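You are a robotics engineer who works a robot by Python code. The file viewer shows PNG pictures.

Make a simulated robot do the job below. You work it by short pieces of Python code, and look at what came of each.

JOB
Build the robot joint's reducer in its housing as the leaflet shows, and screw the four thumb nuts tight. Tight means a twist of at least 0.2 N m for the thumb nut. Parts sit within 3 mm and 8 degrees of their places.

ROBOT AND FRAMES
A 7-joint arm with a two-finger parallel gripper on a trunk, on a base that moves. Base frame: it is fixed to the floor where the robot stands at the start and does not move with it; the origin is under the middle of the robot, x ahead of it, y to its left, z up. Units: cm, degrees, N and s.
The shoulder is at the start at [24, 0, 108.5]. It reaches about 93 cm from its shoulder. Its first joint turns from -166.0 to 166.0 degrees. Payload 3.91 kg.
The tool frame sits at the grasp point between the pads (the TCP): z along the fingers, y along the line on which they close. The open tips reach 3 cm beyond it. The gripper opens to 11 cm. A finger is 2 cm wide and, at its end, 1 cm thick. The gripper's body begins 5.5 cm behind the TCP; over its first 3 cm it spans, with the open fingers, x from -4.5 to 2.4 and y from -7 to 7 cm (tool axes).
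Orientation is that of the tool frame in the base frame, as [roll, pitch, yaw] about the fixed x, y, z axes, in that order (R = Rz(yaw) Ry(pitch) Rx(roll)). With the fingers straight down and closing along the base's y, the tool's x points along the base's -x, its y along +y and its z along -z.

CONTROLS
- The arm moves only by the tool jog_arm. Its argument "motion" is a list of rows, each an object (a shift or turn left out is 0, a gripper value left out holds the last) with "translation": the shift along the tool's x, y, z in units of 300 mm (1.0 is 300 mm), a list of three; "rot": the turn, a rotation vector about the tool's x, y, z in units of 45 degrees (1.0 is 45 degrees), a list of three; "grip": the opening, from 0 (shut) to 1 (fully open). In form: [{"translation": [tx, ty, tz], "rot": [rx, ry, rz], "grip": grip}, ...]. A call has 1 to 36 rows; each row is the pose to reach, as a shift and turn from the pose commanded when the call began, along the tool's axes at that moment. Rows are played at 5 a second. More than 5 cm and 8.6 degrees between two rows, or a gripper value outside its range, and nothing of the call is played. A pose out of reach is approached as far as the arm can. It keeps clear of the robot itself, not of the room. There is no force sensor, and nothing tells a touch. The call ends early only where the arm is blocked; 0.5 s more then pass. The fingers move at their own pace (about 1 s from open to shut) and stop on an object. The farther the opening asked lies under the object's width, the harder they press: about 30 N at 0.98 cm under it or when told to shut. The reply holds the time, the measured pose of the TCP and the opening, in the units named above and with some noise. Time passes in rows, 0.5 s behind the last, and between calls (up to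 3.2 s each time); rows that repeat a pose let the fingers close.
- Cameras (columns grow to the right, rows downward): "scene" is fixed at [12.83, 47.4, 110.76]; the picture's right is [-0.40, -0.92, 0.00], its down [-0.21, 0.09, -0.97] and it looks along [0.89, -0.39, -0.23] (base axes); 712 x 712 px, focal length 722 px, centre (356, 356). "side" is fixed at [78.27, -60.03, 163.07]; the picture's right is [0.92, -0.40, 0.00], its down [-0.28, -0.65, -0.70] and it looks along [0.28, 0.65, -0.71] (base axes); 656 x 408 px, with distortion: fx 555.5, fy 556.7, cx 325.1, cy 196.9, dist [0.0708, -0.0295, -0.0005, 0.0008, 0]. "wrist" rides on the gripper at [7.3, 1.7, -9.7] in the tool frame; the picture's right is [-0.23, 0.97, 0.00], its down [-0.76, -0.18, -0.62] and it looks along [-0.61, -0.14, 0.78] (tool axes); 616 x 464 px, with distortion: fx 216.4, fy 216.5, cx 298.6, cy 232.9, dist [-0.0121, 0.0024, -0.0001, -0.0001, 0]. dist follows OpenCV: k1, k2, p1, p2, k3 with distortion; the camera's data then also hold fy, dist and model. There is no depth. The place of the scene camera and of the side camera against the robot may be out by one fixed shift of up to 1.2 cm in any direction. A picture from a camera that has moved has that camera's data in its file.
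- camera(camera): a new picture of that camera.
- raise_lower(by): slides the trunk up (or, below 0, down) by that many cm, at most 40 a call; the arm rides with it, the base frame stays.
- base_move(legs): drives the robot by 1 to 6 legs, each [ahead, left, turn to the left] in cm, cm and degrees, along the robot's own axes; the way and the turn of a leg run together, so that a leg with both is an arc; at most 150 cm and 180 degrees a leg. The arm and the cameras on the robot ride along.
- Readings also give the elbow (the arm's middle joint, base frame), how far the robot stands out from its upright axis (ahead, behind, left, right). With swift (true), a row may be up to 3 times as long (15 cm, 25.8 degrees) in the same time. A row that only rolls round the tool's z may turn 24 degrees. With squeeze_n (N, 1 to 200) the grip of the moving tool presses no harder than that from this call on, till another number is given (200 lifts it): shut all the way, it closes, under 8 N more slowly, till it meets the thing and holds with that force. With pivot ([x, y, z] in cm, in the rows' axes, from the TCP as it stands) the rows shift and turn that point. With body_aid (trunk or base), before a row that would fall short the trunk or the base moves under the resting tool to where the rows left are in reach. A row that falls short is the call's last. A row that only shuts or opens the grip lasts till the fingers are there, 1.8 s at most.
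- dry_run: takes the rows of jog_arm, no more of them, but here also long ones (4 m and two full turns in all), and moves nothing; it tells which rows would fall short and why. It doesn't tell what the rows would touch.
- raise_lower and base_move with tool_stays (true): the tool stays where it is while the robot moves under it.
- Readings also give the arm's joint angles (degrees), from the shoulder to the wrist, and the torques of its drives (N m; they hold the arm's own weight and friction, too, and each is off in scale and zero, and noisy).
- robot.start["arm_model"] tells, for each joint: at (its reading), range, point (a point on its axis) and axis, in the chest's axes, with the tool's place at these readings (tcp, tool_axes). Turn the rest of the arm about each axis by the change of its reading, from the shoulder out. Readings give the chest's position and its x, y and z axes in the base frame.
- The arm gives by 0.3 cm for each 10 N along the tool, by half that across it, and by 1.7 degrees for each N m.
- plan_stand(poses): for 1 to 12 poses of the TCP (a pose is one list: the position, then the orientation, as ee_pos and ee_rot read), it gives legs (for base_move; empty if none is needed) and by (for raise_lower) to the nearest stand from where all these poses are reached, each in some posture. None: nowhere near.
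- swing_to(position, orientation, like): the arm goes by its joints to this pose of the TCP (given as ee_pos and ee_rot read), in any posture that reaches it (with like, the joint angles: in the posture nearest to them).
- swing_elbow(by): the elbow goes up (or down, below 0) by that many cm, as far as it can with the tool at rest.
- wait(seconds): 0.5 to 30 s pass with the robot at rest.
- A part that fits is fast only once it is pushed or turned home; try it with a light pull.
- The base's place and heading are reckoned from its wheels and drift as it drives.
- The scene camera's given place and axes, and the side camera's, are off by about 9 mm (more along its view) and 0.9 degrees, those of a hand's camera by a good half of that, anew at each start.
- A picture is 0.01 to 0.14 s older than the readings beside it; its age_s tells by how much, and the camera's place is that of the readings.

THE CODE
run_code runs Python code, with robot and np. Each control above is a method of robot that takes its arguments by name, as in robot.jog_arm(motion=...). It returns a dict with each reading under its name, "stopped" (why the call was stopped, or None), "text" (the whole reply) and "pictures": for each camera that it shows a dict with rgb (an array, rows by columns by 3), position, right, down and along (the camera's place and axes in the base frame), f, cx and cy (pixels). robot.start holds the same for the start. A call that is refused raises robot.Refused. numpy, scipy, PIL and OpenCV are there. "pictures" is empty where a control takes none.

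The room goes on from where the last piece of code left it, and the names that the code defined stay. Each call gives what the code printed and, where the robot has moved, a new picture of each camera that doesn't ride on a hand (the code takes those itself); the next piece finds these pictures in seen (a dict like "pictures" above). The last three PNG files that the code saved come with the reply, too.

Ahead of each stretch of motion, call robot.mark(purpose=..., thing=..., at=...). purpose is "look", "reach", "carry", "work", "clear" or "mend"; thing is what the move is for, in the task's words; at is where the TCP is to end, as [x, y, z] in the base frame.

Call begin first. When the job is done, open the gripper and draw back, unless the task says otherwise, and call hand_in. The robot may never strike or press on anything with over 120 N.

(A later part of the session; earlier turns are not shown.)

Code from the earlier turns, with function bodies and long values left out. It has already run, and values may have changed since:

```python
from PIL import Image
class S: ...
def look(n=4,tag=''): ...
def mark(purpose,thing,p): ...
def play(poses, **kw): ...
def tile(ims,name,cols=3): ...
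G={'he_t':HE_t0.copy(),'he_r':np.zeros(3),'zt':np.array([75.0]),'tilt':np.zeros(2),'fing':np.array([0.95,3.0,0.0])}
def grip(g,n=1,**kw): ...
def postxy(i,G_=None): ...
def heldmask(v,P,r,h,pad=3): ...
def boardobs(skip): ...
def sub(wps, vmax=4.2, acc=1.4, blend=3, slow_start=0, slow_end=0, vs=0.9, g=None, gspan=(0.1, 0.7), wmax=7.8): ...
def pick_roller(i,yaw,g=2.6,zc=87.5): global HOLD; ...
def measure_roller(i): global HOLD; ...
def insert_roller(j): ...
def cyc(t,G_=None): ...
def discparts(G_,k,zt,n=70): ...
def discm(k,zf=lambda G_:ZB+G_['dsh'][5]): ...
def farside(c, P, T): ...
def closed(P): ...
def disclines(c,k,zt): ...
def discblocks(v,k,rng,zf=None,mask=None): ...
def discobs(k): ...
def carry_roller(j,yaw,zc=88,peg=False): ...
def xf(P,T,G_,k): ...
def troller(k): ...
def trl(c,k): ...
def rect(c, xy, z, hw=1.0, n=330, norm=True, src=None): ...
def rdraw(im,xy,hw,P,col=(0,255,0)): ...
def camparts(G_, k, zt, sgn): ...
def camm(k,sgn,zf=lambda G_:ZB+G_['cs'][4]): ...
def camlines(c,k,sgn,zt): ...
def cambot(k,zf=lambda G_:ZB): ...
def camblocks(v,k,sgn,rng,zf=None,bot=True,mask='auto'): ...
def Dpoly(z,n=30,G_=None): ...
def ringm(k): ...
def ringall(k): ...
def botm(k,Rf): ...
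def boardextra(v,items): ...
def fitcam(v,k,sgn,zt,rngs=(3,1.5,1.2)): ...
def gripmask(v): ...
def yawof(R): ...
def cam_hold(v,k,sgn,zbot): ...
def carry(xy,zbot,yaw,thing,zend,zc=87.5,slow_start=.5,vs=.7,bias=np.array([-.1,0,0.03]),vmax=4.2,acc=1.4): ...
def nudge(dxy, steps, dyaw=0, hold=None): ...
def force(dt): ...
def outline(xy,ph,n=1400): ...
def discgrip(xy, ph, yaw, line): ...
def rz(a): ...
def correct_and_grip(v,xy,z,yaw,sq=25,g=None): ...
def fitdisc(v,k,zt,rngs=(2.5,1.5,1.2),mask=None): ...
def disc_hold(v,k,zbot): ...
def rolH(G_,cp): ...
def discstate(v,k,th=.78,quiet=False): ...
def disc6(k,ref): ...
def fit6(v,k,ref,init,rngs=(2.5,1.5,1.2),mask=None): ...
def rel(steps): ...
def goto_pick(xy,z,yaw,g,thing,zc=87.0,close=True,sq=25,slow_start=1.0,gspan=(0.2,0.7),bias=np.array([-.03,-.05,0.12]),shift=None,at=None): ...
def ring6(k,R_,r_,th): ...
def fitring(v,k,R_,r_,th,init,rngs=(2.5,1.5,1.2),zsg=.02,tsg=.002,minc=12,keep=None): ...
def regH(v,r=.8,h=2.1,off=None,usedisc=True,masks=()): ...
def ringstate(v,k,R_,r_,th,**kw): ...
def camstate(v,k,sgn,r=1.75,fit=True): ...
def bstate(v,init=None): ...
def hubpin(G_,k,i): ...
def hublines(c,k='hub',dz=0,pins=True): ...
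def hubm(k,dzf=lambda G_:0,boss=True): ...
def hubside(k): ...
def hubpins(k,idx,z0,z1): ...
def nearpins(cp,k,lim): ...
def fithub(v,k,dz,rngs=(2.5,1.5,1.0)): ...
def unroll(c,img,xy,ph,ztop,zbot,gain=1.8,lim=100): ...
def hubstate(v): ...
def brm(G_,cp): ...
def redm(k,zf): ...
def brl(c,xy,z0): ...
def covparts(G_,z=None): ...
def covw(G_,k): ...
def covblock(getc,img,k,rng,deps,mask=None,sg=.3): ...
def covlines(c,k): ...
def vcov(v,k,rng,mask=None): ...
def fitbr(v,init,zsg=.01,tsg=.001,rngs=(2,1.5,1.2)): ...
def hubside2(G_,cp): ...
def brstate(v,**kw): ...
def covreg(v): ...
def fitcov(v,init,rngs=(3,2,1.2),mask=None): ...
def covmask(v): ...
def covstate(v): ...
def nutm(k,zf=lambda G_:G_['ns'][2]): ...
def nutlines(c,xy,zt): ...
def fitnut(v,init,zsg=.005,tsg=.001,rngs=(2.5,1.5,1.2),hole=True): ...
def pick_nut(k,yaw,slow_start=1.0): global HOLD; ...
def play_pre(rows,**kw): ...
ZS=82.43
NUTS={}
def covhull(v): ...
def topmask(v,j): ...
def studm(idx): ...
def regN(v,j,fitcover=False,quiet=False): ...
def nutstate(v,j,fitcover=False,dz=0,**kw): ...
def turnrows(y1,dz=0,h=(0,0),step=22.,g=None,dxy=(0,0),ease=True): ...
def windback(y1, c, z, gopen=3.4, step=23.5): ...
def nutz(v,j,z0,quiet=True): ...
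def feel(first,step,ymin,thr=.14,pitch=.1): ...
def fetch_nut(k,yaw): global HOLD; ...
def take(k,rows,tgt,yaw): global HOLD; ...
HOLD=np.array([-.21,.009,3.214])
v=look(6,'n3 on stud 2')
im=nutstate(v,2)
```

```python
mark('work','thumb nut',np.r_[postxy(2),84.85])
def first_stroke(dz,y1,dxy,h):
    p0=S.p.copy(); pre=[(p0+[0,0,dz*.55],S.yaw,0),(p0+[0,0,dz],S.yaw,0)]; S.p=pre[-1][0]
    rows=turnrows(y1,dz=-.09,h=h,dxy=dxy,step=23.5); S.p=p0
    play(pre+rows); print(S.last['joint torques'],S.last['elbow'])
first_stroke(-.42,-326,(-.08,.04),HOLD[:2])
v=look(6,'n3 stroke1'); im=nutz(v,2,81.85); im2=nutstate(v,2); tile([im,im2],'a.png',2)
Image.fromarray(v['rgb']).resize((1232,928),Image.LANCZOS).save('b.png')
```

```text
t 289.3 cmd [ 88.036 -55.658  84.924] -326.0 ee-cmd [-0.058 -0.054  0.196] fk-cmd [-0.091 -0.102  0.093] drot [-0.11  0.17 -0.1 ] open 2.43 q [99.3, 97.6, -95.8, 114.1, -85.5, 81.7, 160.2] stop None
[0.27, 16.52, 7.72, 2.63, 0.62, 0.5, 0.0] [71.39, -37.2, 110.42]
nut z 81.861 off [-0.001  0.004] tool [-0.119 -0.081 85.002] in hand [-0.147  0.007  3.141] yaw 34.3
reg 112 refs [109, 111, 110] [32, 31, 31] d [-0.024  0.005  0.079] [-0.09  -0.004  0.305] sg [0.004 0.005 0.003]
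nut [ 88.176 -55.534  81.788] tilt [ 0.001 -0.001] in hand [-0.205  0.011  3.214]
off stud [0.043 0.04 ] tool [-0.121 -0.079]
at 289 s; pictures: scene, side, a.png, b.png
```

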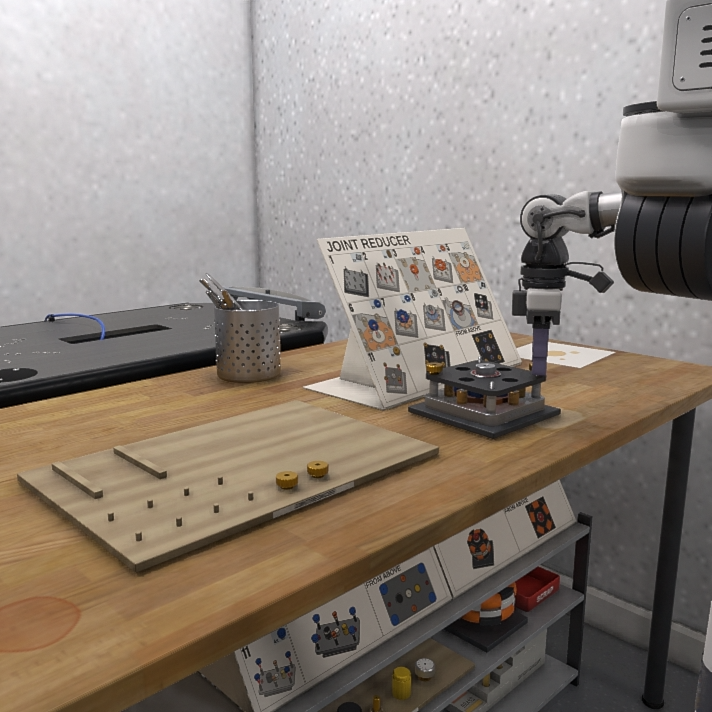

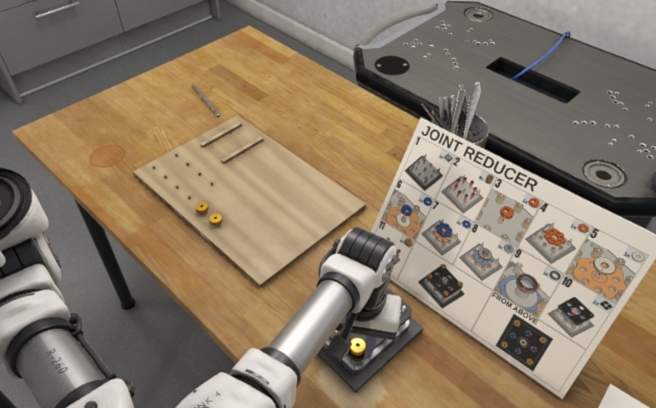

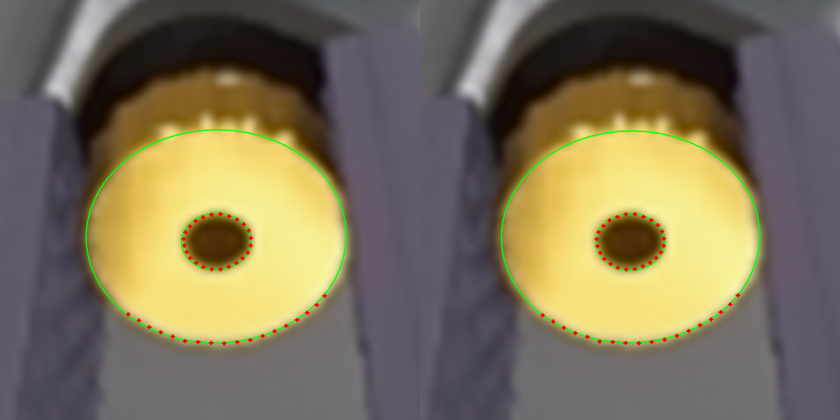

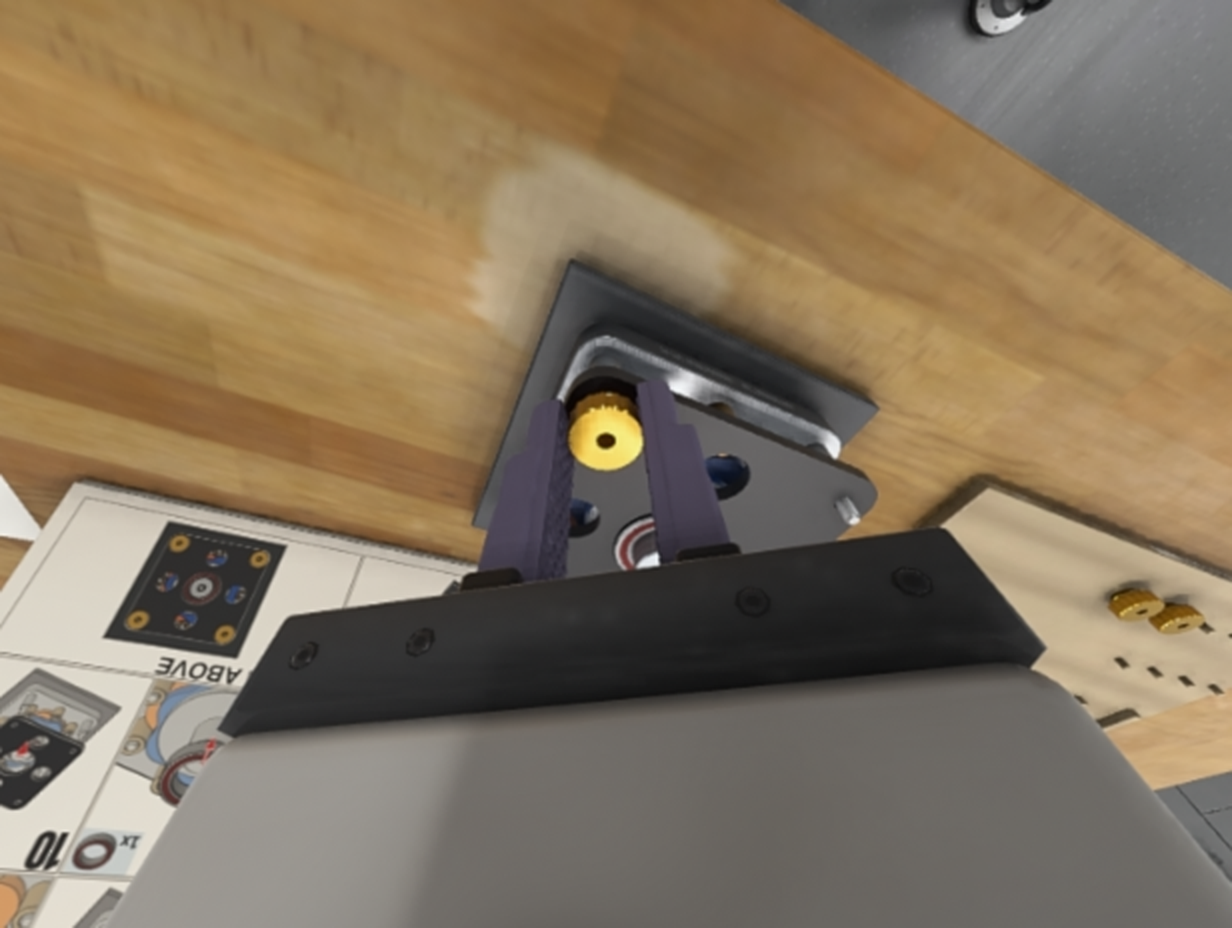

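```python
def cycle(j,c,z,y0,y1,zn,tag):
    rows=windback(y0,c,z); sp,sy,sg=S.p.copy(),S.yaw,S.g
    S.p,S.yaw,S.g=rows[-1][0].copy(),y0,0.
    rows+=turnrows(y1,dz=-.1*(y0-y1)/360,step=23.5); S.p,S.yaw,S.g=sp,sy,sg
    assert len(rows)<=36
    play(rows); print(S.last['joint torques'])
    v=look(6,tag); return nutz(v,j,zn)
CC=postxy(2)+[.06,.02]
ims=[cycle(2,CC,85.18,-6,-326,81.74,'n3 stroke2')]; tile(ims,'a.png',1)
```

```text
t 297.4 cmd [ 88.193 -55.554  85.091] -326.0 ee-cmd [-0.127 -0.042 -0.051] fk-cmd [ 0.015 -0.051  0.06 ] drot [-0.11  0.17 -0.1 ] open 2.38 q [99.0, 98.7, -95.7, 114.1, -84.5, 81.4, 160.3] stop None
[-1.28, 17.17, 9.12, 2.22, 0.69, 0.18, 0.09]
nut z 81.764 off [-0.001  0.002] tool [ 0.03   0.026 85.064] in hand [0.034 0.005 3.3  ] yaw 34.54
at 297 s; pictures: scene, side, a.png
```

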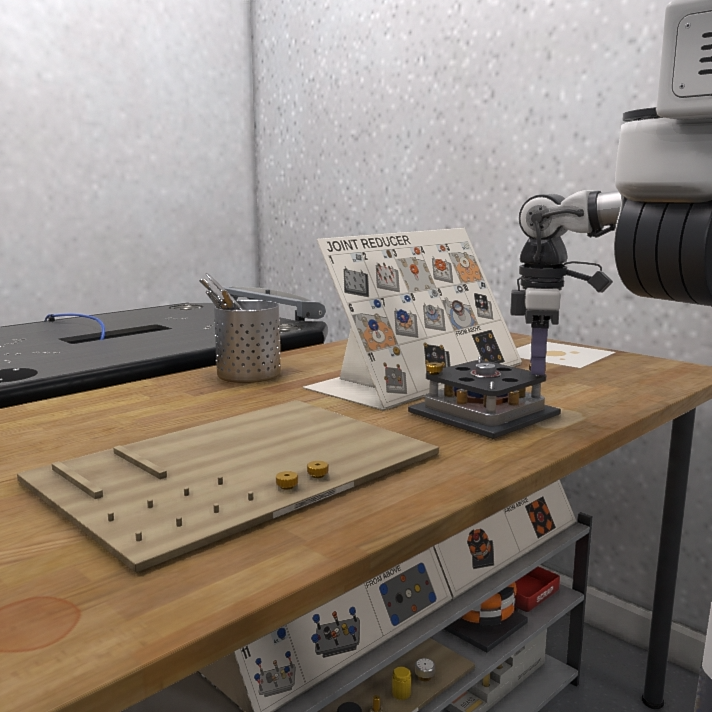

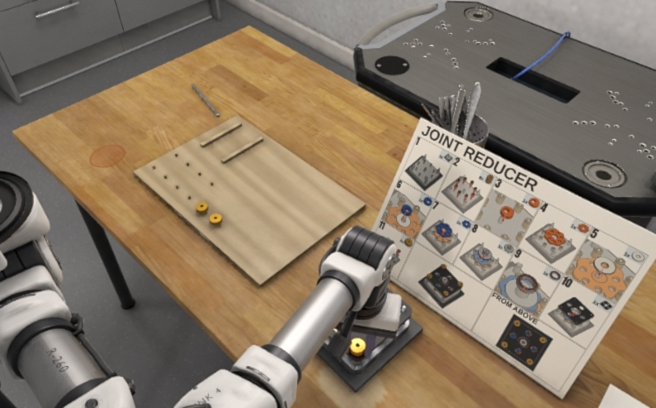

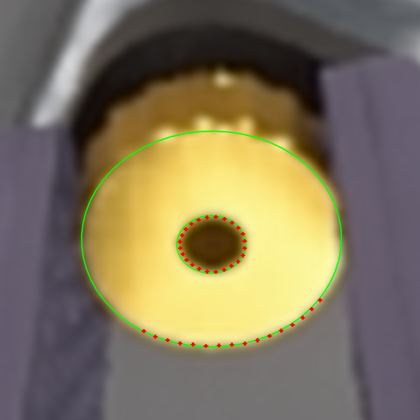

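```python
CC=postxy(2)+[.05,.01]
ims=[cycle(2,CC,85.10,-6,-326,81.67,'n3 stroke3')]
assert S.last['joint torques'][6]<.15
ims.append(cycle(2,CC,85.01,-6,-326,81.58,'n3 stroke4')); tile(ims,'a.png',2)
```

```text
t 305.4 cmd [ 88.183 -55.564  85.011] -326.0 ee-cmd [-0.163 -0.068 -0.021] fk-cmd [ 0.013 -0.119 -0.007] drot [-0.11 -0.19 -0.1 ] open 2.41 q [99.3, 98.4, -95.5, 114.1, -84.6, 81.4, 160.1] stop None
[-0.3, 16.55, 7.61, 1.95, 0.47, 0.61, -0.01]
nut z 81.679 off [-0.001  0.003] tool [-0.024 -0.006 85.016] in hand [-0.016  0.008  3.337] yaw 35.42
t 313.6 cmd [ 88.183 -55.564  84.921] -326.0 ee-cmd [ 0.005  0.006 -0.091] fk-cmd [ 0.049 -0.132 -0.151] drot [-0.17 -0.11 -0.5 ] open 2.45 q [99.1, 98.3, -95.8, 114.0, -84.8, 81.4, 160.6] stop None
[-0.02, 18.0, 9.55, 2.1, 0.56, 0.58, 0.08]
nut z 81.581 off [-0.001  0.003] tool [ 0.014  0.012 84.802] in hand [0.019 0.005 3.22 ] yaw 33.84
at 314 s; pictures: scene, side, a.png
```

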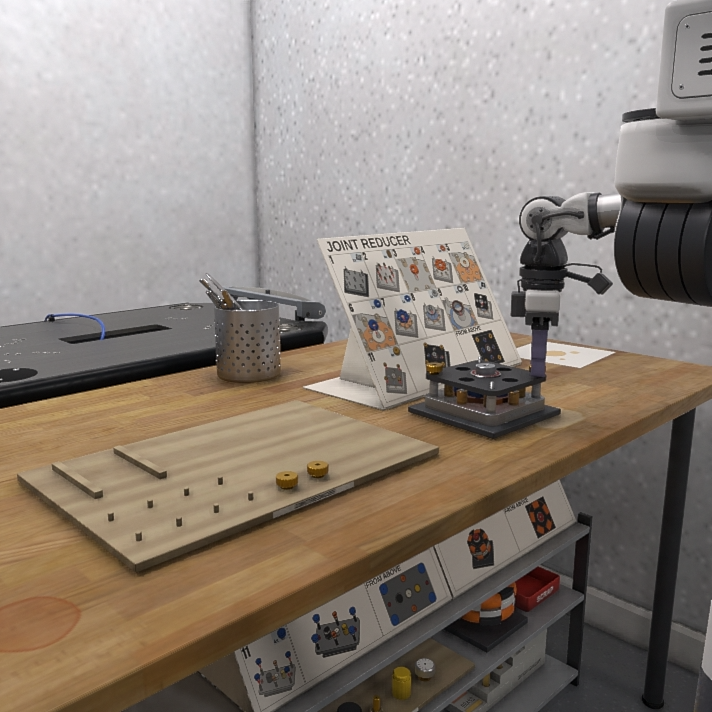

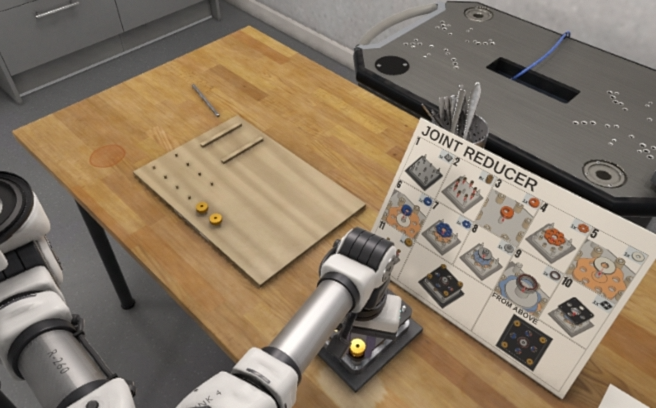

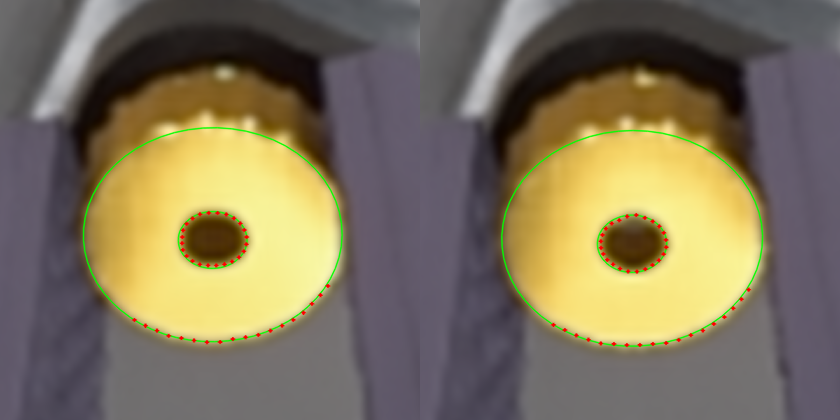

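```python
def tighten(c,z,y0,y1,first=170,goal=.34):
    rows=windback(y0,c,z); sp,sy,sg=S.p.copy(),S.yaw,S.g
    S.p,S.yaw,S.g=rows[-1][0].copy(),y0,0.
    rows+=turnrows(y0-first,dz=-.1*first/360,step=23.5); S.p,S.yaw,S.g=sp,sy,sg
    play(rows); return finish(y1,goal)
def finish(y1,goal=.34):
    while True:
        t=S.last['joint torques'][6]; print('   yaw',S.yaw,'tq7',t,'open',S.last['opening'])
        if t>=goal or S.yaw<=y1+1: return t
        d=min(np.clip((goal+.05-t)/.003,18,95),S.yaw-y1)
        play(turnrows(S.yaw-d,dz=-.1*d/360,step=16,ease=False))
t=tighten(CC,85.0,-6,-326)
v=look(6,'n3 stroke5'); im=nutz(v,2,81.5); tile([im],'a.png',1)
```

```text
t 320.4 cmd [ 88.183 -55.564  84.953] -176.0 ee-cmd [ 0.076 -0.087  0.017] fk-cmd [ 0.129 -0.226  0.015] drot [ 0.11 -0.19  0.1 ] open 2.37 q [99.4, 94.0, -93.7, 113.9, -87.8, 84.7, 10.3] stop None
   yaw -176.0 tq7 0.14 open 2.37
t 321.9 cmd [ 88.183 -55.564  84.93 ] -259.3 ee-cmd [ 0.032 -0.091  0.02 ] fk-cmd [ 0.007 -0.086  0.007] drot [-0.06 -0.22  0.73] open 2.41 q [99.3, 95.5, -94.7, 114.0, -86.9, 83.3, 92.9] stop None
   yaw -259.3333333333333 tq7 0.43 open 2.41
nut z 81.525 off [ 0.003 -0.   ] tool [ 0.009  0.022 84.99 ] in hand [0.022 0.026 3.465] yaw 101.79
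at 322 s; pictures: scene, side, a.png
```

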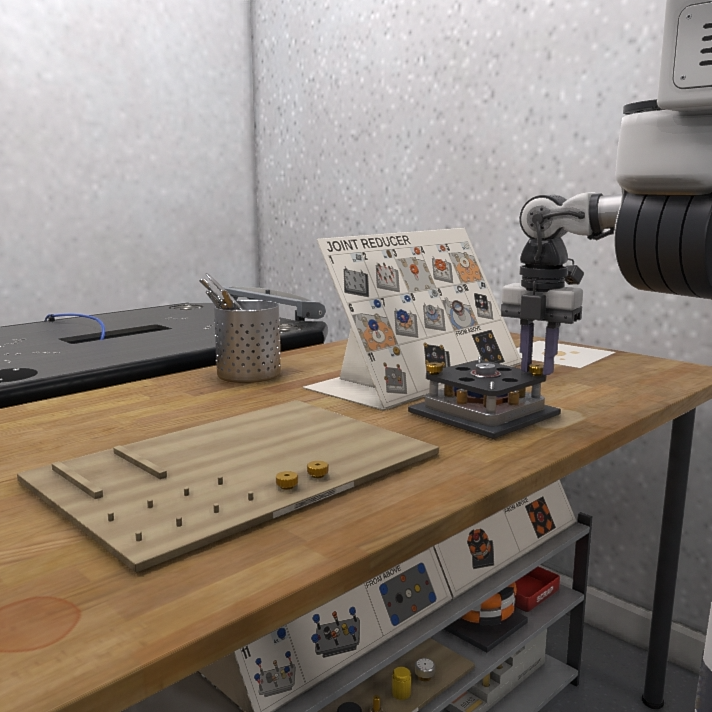

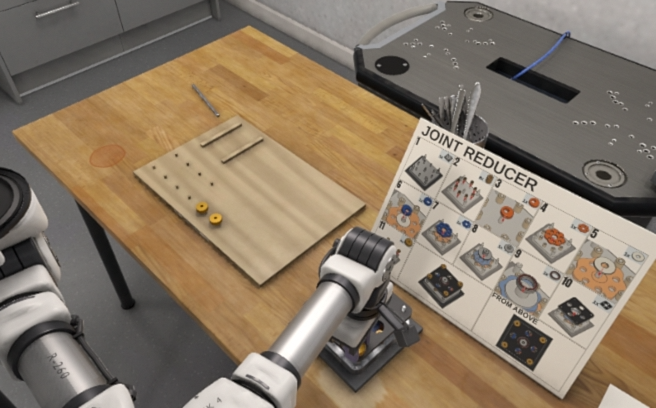

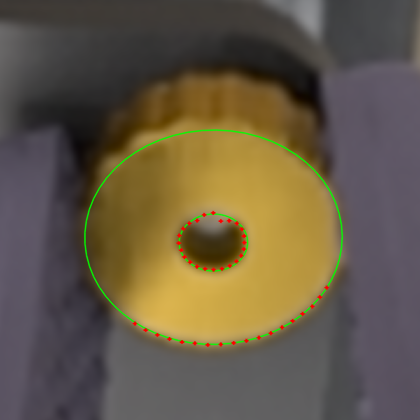

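```python
NUTS[2]=True
def fetch_nut(k,yaw):
    mark('clear','thumb nut',S.p); grip(3.5)
    tgt=np.r_[G[k],79.68]-np.array([-.08,-.02,-.02]); mark('reach','thumb nut',tgt); zc=88.3
    D=yaw-S.yaw
    rows=sub([(np.r_[S.p[:2],zc],S.yaw+.08*D),(np.r_[tgt[:2],zc],yaw-.05*D),(tgt+[0,0,2.],yaw),(tgt,yaw)],blend=[2.2,4.5,.8],slow_end=1.3,vs=.8,wmax=18)
    P=np.array([np.r_[r[0],r[1]] for r in rows]); print(len(rows)); print(P[[0,1,2,3,-7,-6,-5,-4,-3,-2,-1]].round(1))
    low=P[P[:,2]<86.6]; assert all(min(np.linalg.norm(q[:2]-S.p[:2]),np.linalg.norm(q[:2]-tgt[:2]))<.35 for q in low)
    return rows,tgt
rows,tgt=fetch_nut('n2',-3)
im=take('n2',rows,tgt,-3); Image.fromarray(im).save('a.png')
```

```text
t 322.7 cmd [ 88.183 -55.564  84.93 ] -259.3 ee-cmd [-0.008 -0.054 -0.06 ] fk-cmd [ 0.006 -0.125 -0.07 ] drot [ 0.02 -0.1  -0.17] open 3.5 q [99.3, 95.5, -94.8, 114.0, -87.0, 83.2, 93.7] stop None
20
[[  88.2  -55.6   85.5 -256.1]
 [  88.2  -55.6   86.9 -247.3]
 [  88.3  -54.4   88.2 -233. ]
 [  88.5  -51.2   88.3 -215.7]
 [  91.   -18.4   88.3  -42.6]
 [  91.3  -15.2   88.2  -25.3]
 [  91.4  -13.3   85.4  -10.4]
 [  91.4  -13.3   82.6   -4.8]
 [  91.4  -13.3   81.1   -3. ]
 [  91.4  -13.3   80.3   -3. ]
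 [  91.4  -13.3   79.7   -3. ]]
t 327.4 cmd [ 91.404 -13.324  79.7  ] -3.0 ee-cmd [ 0.07  -0.087 -0.17 ] fk-cmd [ 0.005 -0.159 -0.143] drot [ 0.3  -0.02  0.1 ] open 2.42 q [45.6, 88.1, -98.3, 126.6, -96.5, 84.2, -95.6] stop None
reg 117 refs [108, 90, 47] [16, 12, 4] d [-0.059  0.019 -0.14 ] [0.284 0.006 0.093] sg [0.008 0.014 0.021]
before [ 0.018 -0.057  3.36 ]
nut [ 91.342 -13.285  76.2  ] tilt [-0.     0.001] in hand [0.003 0.002 3.36 ]
at 327 s; pictures: scene, side, a.png
```

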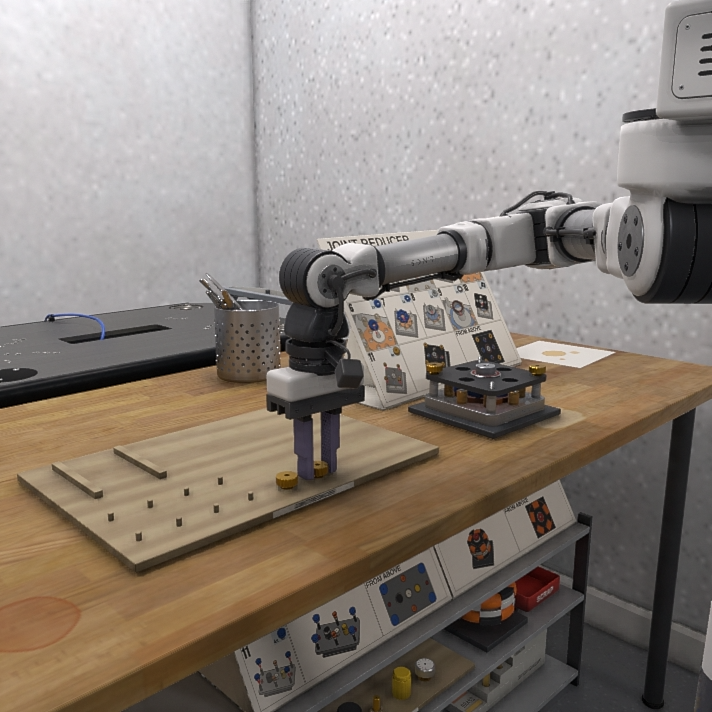

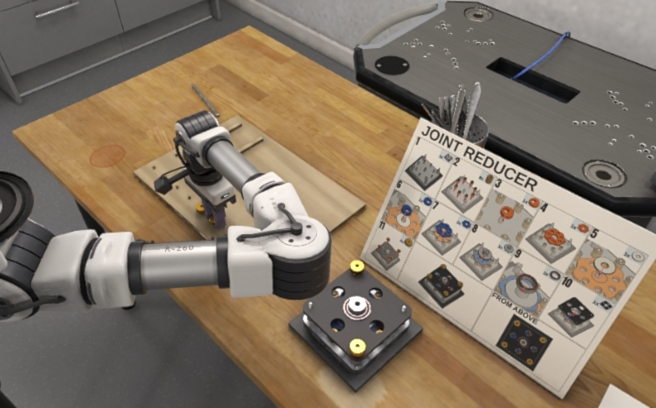

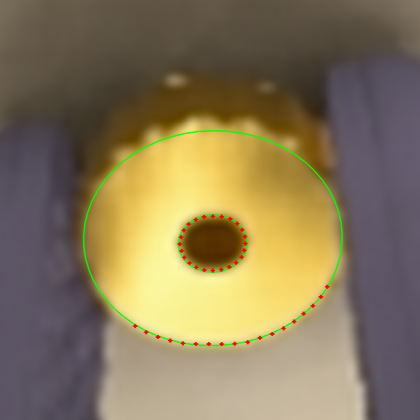

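```python
carry(postxy(3),ZS+.3,-8,'thumb nut',81.5,zc=88.6,slow_start=.8,bias=np.array([-.12,.03,.02]))
v=look(6,'n2 hover'); im=nutstate(v,3); Image.fromarray(im).save('a.png')
Image.fromarray(v['rgb']).resize((1232,928),Image.LANCZOS).save('b.png')
```

```text
t 331.2 cmd [ 99.467 -56.042  86.07 ] -8.0 ee-cmd [-0.094 -0.054 -0.04 ] fk-cmd [-0.02  -0.127  0.016] drot [-0.07  0.21  0.2 ] open 2.42 q [81.7, 91.3, -89.0, 93.8, -88.7, 91.1, -160.0] stop None
reg 118 refs [112, 115, 113] [28, 28, 28] d [-0.073 -0.044 -0.007] [0.028 0.113 0.172] sg [0.004 0.004 0.005]
nut [ 99.381 -56.08   82.702] tilt [-0.001  0.007] in hand [0.006 0.004 3.36 ]
off stud [ 0.037 -0.07 ] tool [ 0.049 -0.076]
at 331 s; pictures: scene, side, a.png, b.png
```

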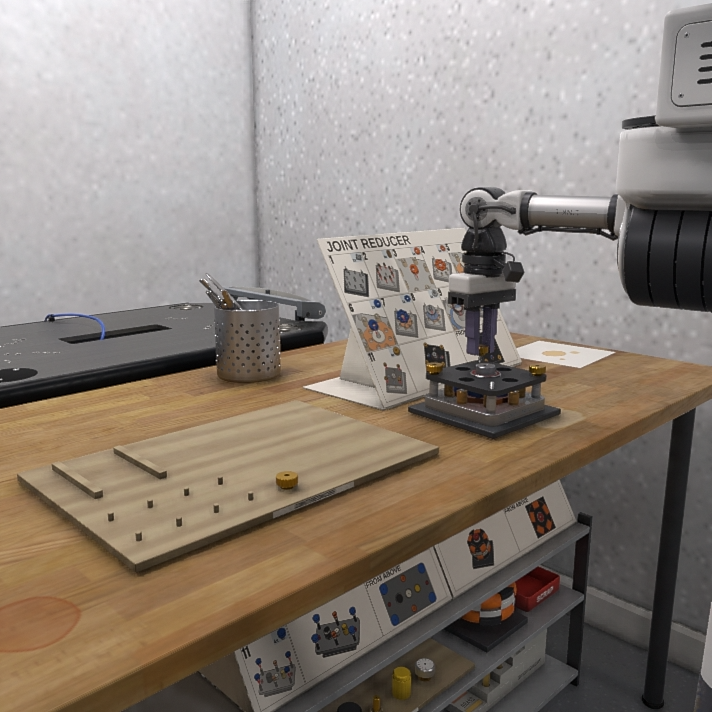

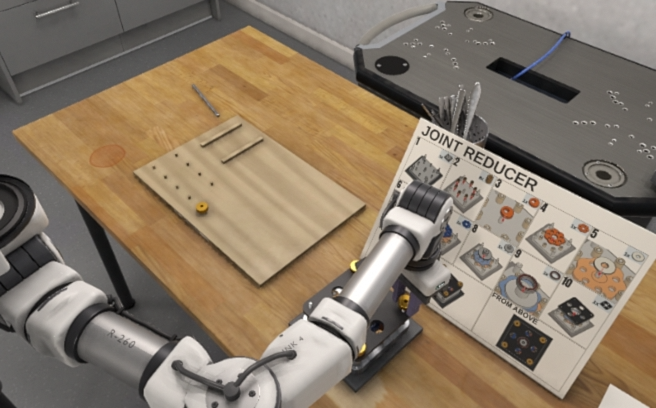

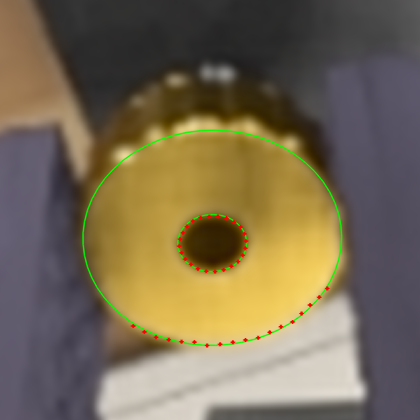

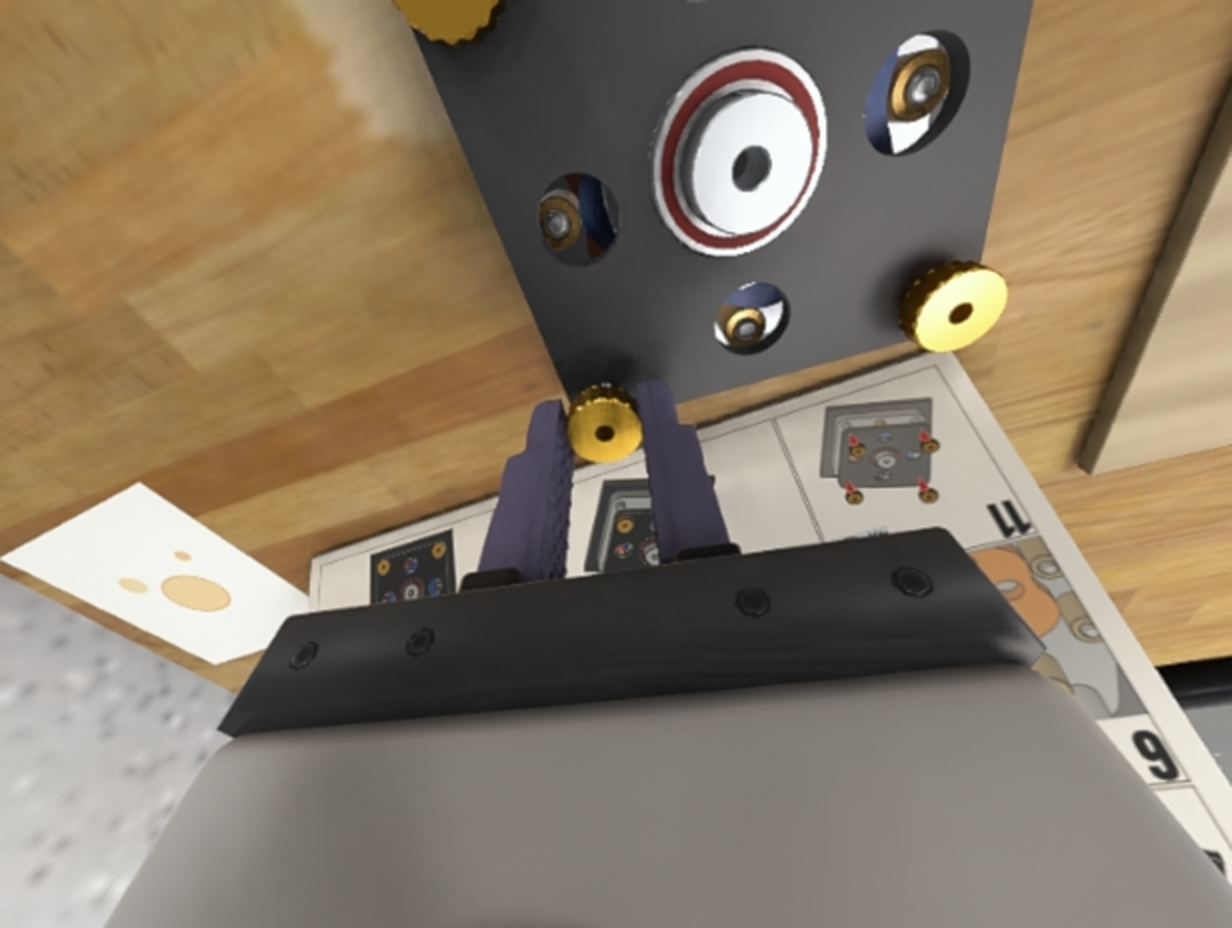

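```python
TQ0=np.array(S.last['joint torques'])
dt=nudge(np.array([-.03,.05]),[0.06,0.26,0.48])
v=look(6,'n2 on stud'); im=nutstate(v,3); Image.fromarray(im).save('a.png')
```

```text
t 332.0 cmd [ 99.437 -55.992  85.59 ] -8.0 ee-cmd [-0.133  0.02  -0.01 ] fk-cmd [-0.094 -0.047  0.09 ] drot [-0.09  0.11  0.2 ] open 2.42 q [81.9, 91.0, -89.3, 94.3, -89.1, 90.7, -159.8] stop None
dtorque [ 0.4  -0.21  0.17  0.19  0.25  0.12 -0.03] force [ 1.2 -0.6 -0.6]
reg 119 refs [118, 115, 112] [29, 28, 28] d [-0.121  0.029  0.058] [0.028 0.097 0.185] sg [0.004 0.003 0.004]
nut [ 99.311 -55.955  82.288] tilt [0.    0.005] in hand [-0.     0.007  3.36 ]
off stud [-0.033  0.055] tool [-0.028  0.046]
at 332 s; pictures: scene, side, a.png
```

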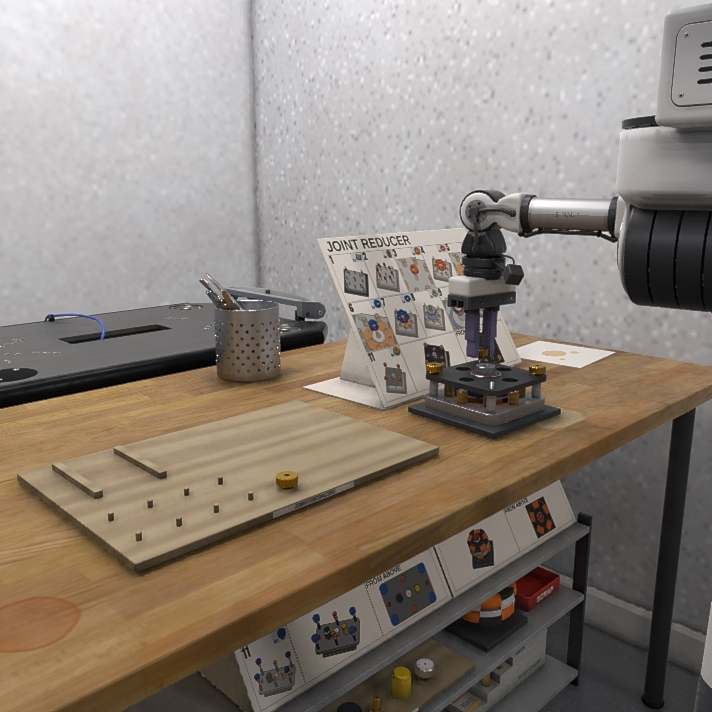

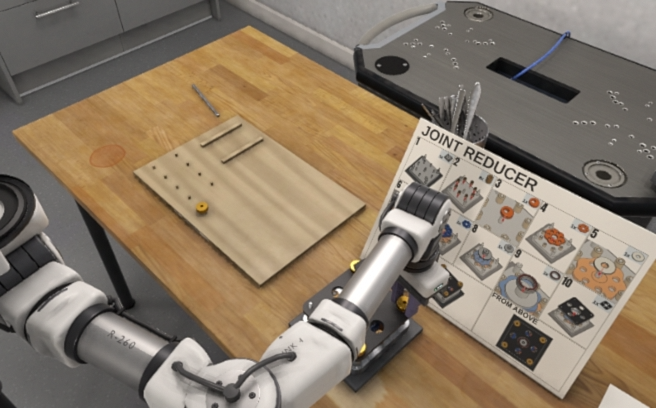

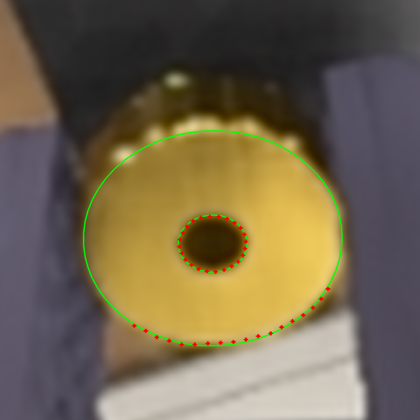

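```python
mark('work','thumb nut',np.r_[postxy(3),84.9])
first_stroke(-.44,-328,(-.03,0.0),(0,.005))
v=look(6,'n2 stroke1'); im=nutz(v,3,81.85); im2=nutstate(v,3); tile([im,im2],'a.png',2)
```

```text
t 335.8 cmd [ 99.41  -55.991  85.06 ] -328.0 ee-cmd [-0.086  0.043  0.16 ] fk-cmd [-0.038 -0.042  0.127] drot [-0.17 -0.11 -0.1 ] open 2.42 q [81.5, 97.9, -96.5, 94.3, -82.7, 83.0, 160.0] stop None
[-0.26, 17.74, 7.37, 2.58, 0.69, 0.47, 0.08] [80.9, -32.68, 109.72]
nut z 81.789 off [-0.002  0.004] tool [-0.014  0.018 85.145] in hand [ 0.004 -0.01   3.357] yaw 32.3
reg 120 refs [114, 115, 113] [16, 16, 16] d [-0.079  0.003  0.084] [-0.071 -0.17   0.304] sg [0.004 0.005 0.004]
nut [ 99.339 -55.99   81.784] tilt [ 0.003 -0.001] in hand [-0.     0.003  3.36 ]
off stud [-0.005  0.02 ] tool [-0.013  0.021]
at 336 s; pictures: scene, side, a.png
```

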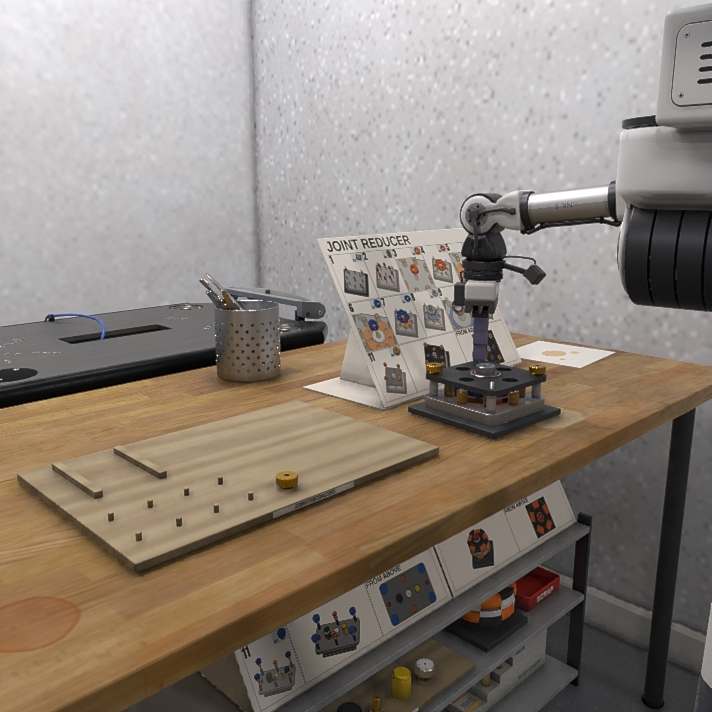

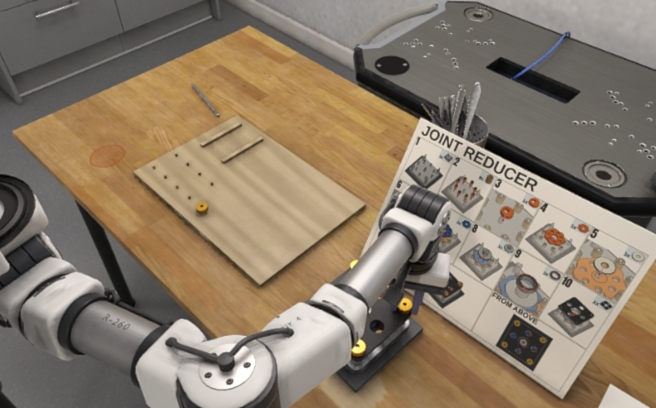

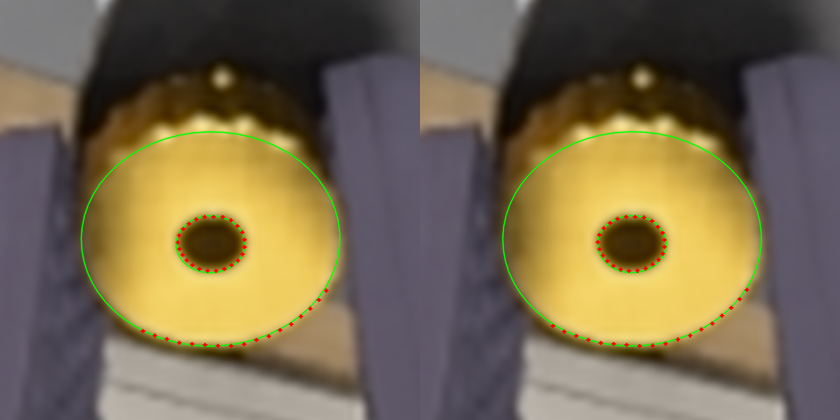

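```python
CB=postxy(3)+[.06,.01]
ims=[cycle(3,CB,85.16,-8,-328,81.70,'n2 stroke2')]
assert S.last['joint torques'][6]<.15
ims.append(cycle(3,CB,85.08,-8,-328,81.61,'n2 stroke3')); tile(ims,'a.png',2)
```

```text
t 343.9 cmd [ 99.404 -56.     85.071] -328.0 ee-cmd [-0.101  0.027  0.109] fk-cmd [0.047 0.101 0.064] drot [-0.05  0.08 -0.2 ] open 2.39 q [81.8, 93.2, -91.5, 94.1, -86.9, 88.4, 160.3] stop None
[-0.42, 18.54, 8.49, 1.63, 0.09, 0.28, 0.06]
nut z 81.699 off [-0.001  0.003] tool [-0.038 -0.006 85.11 ] in hand [-0.032 -0.012  3.41 ] yaw 32.3
t 351.7 cmd [ 99.404 -56.     84.991] -328.0 ee-cmd [ 0.017 -0.084 -0.021] fk-cmd [ 0.01  -0.002 -0.024] drot [ 0.02 -0.22 -0.2 ] open 2.42 q [82.1, 90.7, -91.1, 94.5, -89.5, 88.6, 160.5] stop None
[0.11, 19.37, 8.96, 2.63, 0.56, 0.67, 0.07]
nut z 81.622 off [-0.001  0.002] tool [-0.038 -0.013 84.983] in hand [-0.02   0.001  3.361] yaw 32.36
at 352 s; pictures: scene, side, a.png
```

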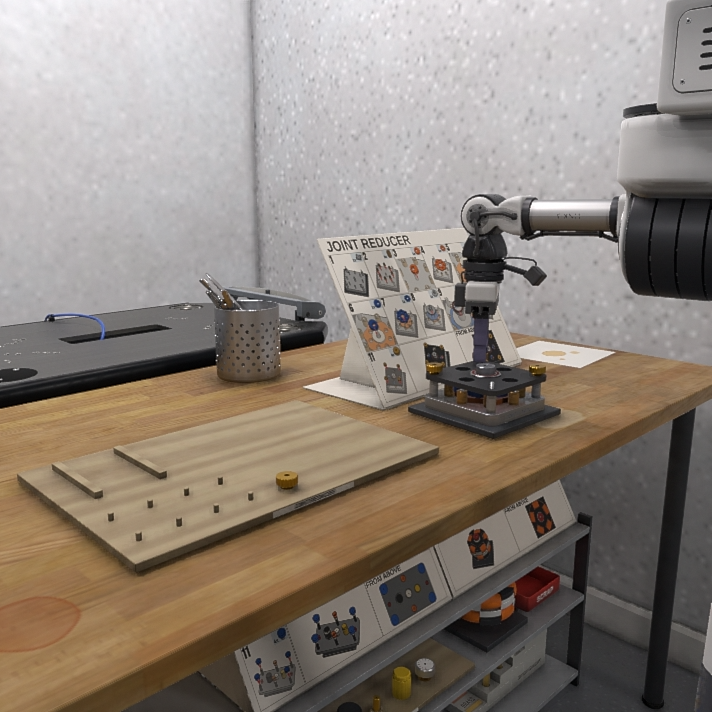

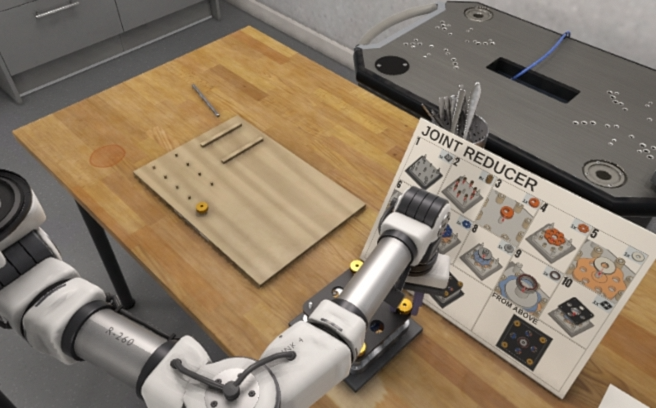

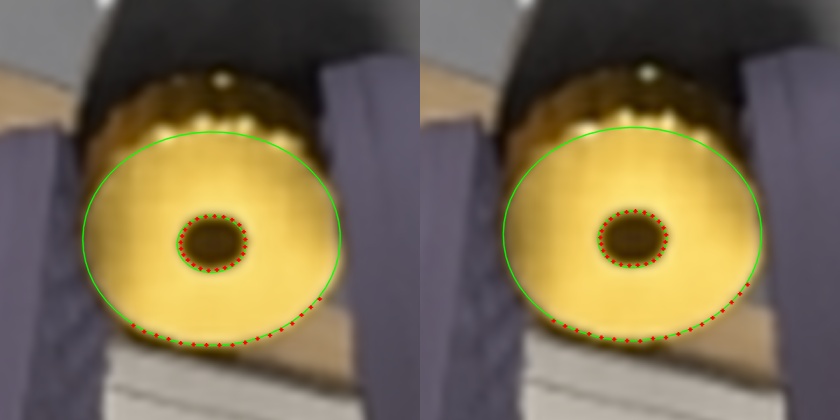

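```python
ims=[cycle(3,CB,85.0,-8,-328,81.53,'n2 stroke4')]
t=S.last['joint torques'][6]
if t<.33:
    t=tighten(CB,84.97,-8,-328,first=170 if t<.12 else 47)
    v=look(6,'n2 stroke5'); ims.append(nutz(v,3,81.5))
tile(ims,'a.png',2)
```

```text
t 360.0 cmd [ 99.404 -56.     84.911] -328.0 ee-cmd [-0.066 -0.105 -0.061] fk-cmd [-0.014 -0.062 -0.086] drot [-0.07  0.31 -0.3 ] open 2.43 q [80.8, 100.5, -100.6, 94.1, -80.1, 79.1, 159.6] stop None
[-1.62, 20.88, 10.97, 0.9, 0.31, -0.42, 0.09]
nut z 81.534 off [-0.001  0.002] tool [-0.051 -0.031 84.898] in hand [-0.065 -0.005  3.364] yaw 32.11
t 366.8 cmd [ 99.404 -56.     84.923] -178.0 ee-cmd [ 0.167  0.051 -0.243] fk-cmd [ 0.074 -0.112 -0.257] drot [ 0.01 -0.4  -0.  ] open 2.41 q [81.8, 94.9, -95.7, 94.4, -85.6, 83.4, 10.2] stop None
   yaw -178.0 tq7 0.18 open 2.41
t 368.1 cmd [ 99.404 -56.     84.903] -248.0 ee-cmd [-0.139 -0.098 -0.123] fk-cmd [-0.033 -0.162 -0.254] drot [-0.19 -0.08  0.3 ] open 2.41 q [81.4, 97.3, -98.0, 94.3, -83.4, 81.5, 79.8] stop None
   yaw -248.0 tq7 0.34 open 2.41
nut z 81.5 off [-0.004 -0.001] tool [-0.012 -0.003 84.752] in hand [ 0.003 -0.006  3.252] yaw 112.41
at 368 s; pictures: scene, side, a.png
```

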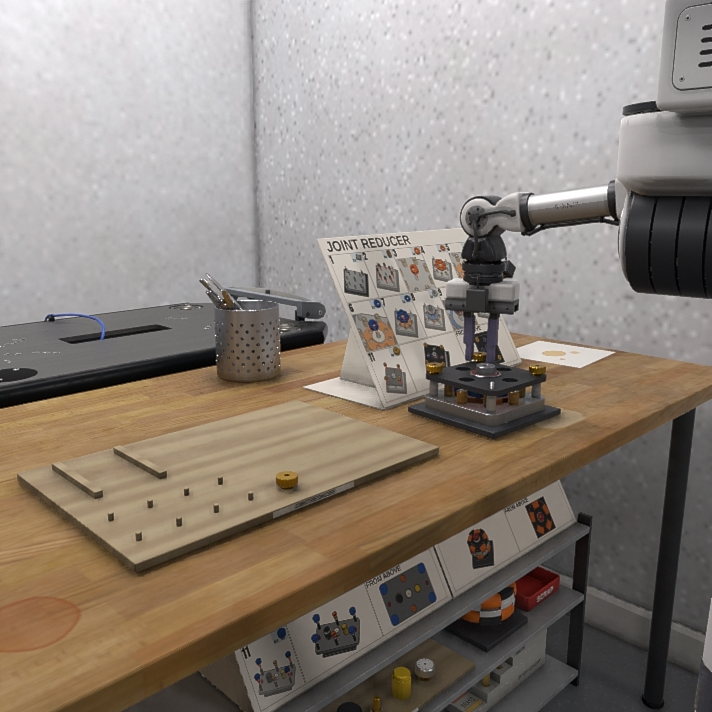

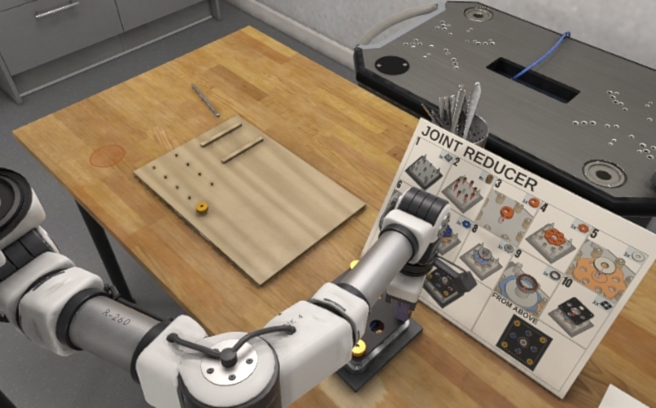

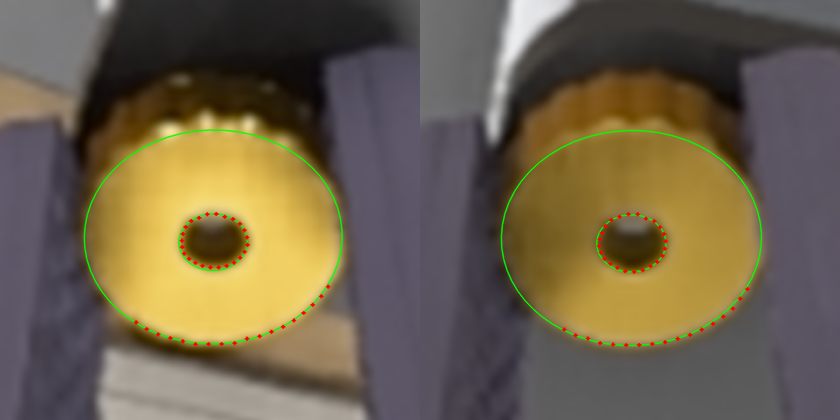

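```python
play(turnrows(S.yaw-22,dz=-.006,step=12,ease=False)); print(S.last['joint torques'])
```

```text
t 368.9 cmd [ 99.404 -56.     84.897] -270.0 ee-cmd [-0.143 -0.053 -0.127] fk-cmd [-0.073  0.027 -0.209] drot [-0.2 -0.   0.3] open 2.42 q [81.3, 97.7, -98.2, 94.4, -83.1, 81.4, 101.7] stop None
[0.11, 21.76, 10.59, 1.17, 0.51, 0.71, 0.37]
at 369 s; pictures: scene, side
```

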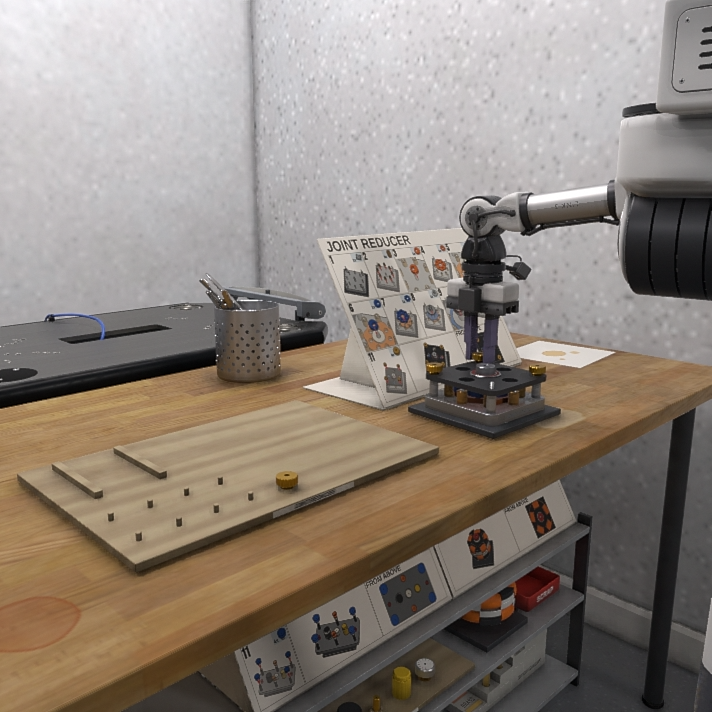

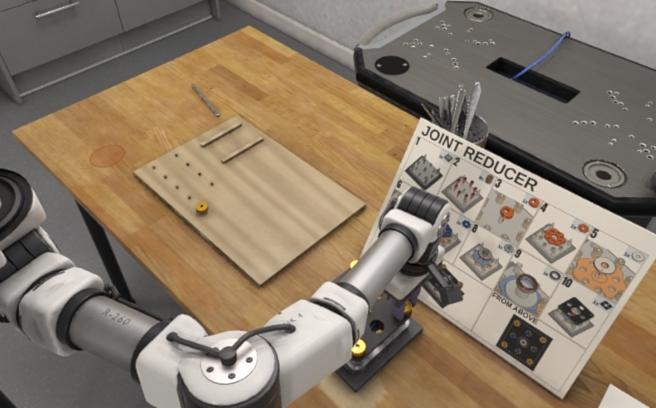

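```python
NUTS[3]=True
rows,tgt=fetch_nut('n1',-3); print('unloaded',S.last['joint torques'])
im=take('n1',rows,tgt,-3); Image.fromarray(im).save('a.png')
```

```text
t 369.6 cmd [ 99.404 -56.     84.897] -270.0 ee-cmd [-0.139  0.01   0.093] fk-cmd [-0.129  0.108  0.003] drot [-0.2  0.  -0. ] open 3.54 q [81.4, 97.8, -98.0, 94.6, -83.0, 81.5, 102.0] stop None
20
[[  99.4  -56.    85.4 -266.6]
 [  99.4  -56.    86.9 -257.3]
 [  99.2  -54.6   88.2 -242.1]
 [  98.6  -51.    88.3 -224.3]
 [  92.4  -14.7   88.3  -46. ]
 [  91.8  -11.    88.3  -28.2]
 [  91.4   -8.7   85.9  -11.8]
 [  91.4   -8.6   82.8   -5.3]
 [  91.4   -8.6   81.1   -3. ]
 [  91.4   -8.6   80.3   -3. ]
 [  91.4   -8.6   79.7   -3. ]]
unloaded [-0.27, 19.72, 9.48, 0.6, -0.03, 0.23, -0.01]
t 374.3 cmd [91.392 -8.621 79.7  ] -3.0 ee-cmd [-0.132  0.202 -0.2  ] fk-cmd [-0.081  0.115 -0.188] drot [-0.2   0.01  0.  ] open 2.42 q [36.8, 87.2, -99.3, 122.8, -97.5, 83.9, -90.4] stop None
reg 125 refs [117, 108, 90] [11, 10, 5] d [-0.067  0.171 -0.118] [-0.182  0.024  0.01 ] sg [0.01  0.021 0.025]
before [ 0.002 -0.181  3.383]
nut [91.31  -8.446 76.2  ] tilt [0.001 0.001] in hand [0.014 0.014 3.383]
at 374 s; pictures: scene, side, a.png
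```

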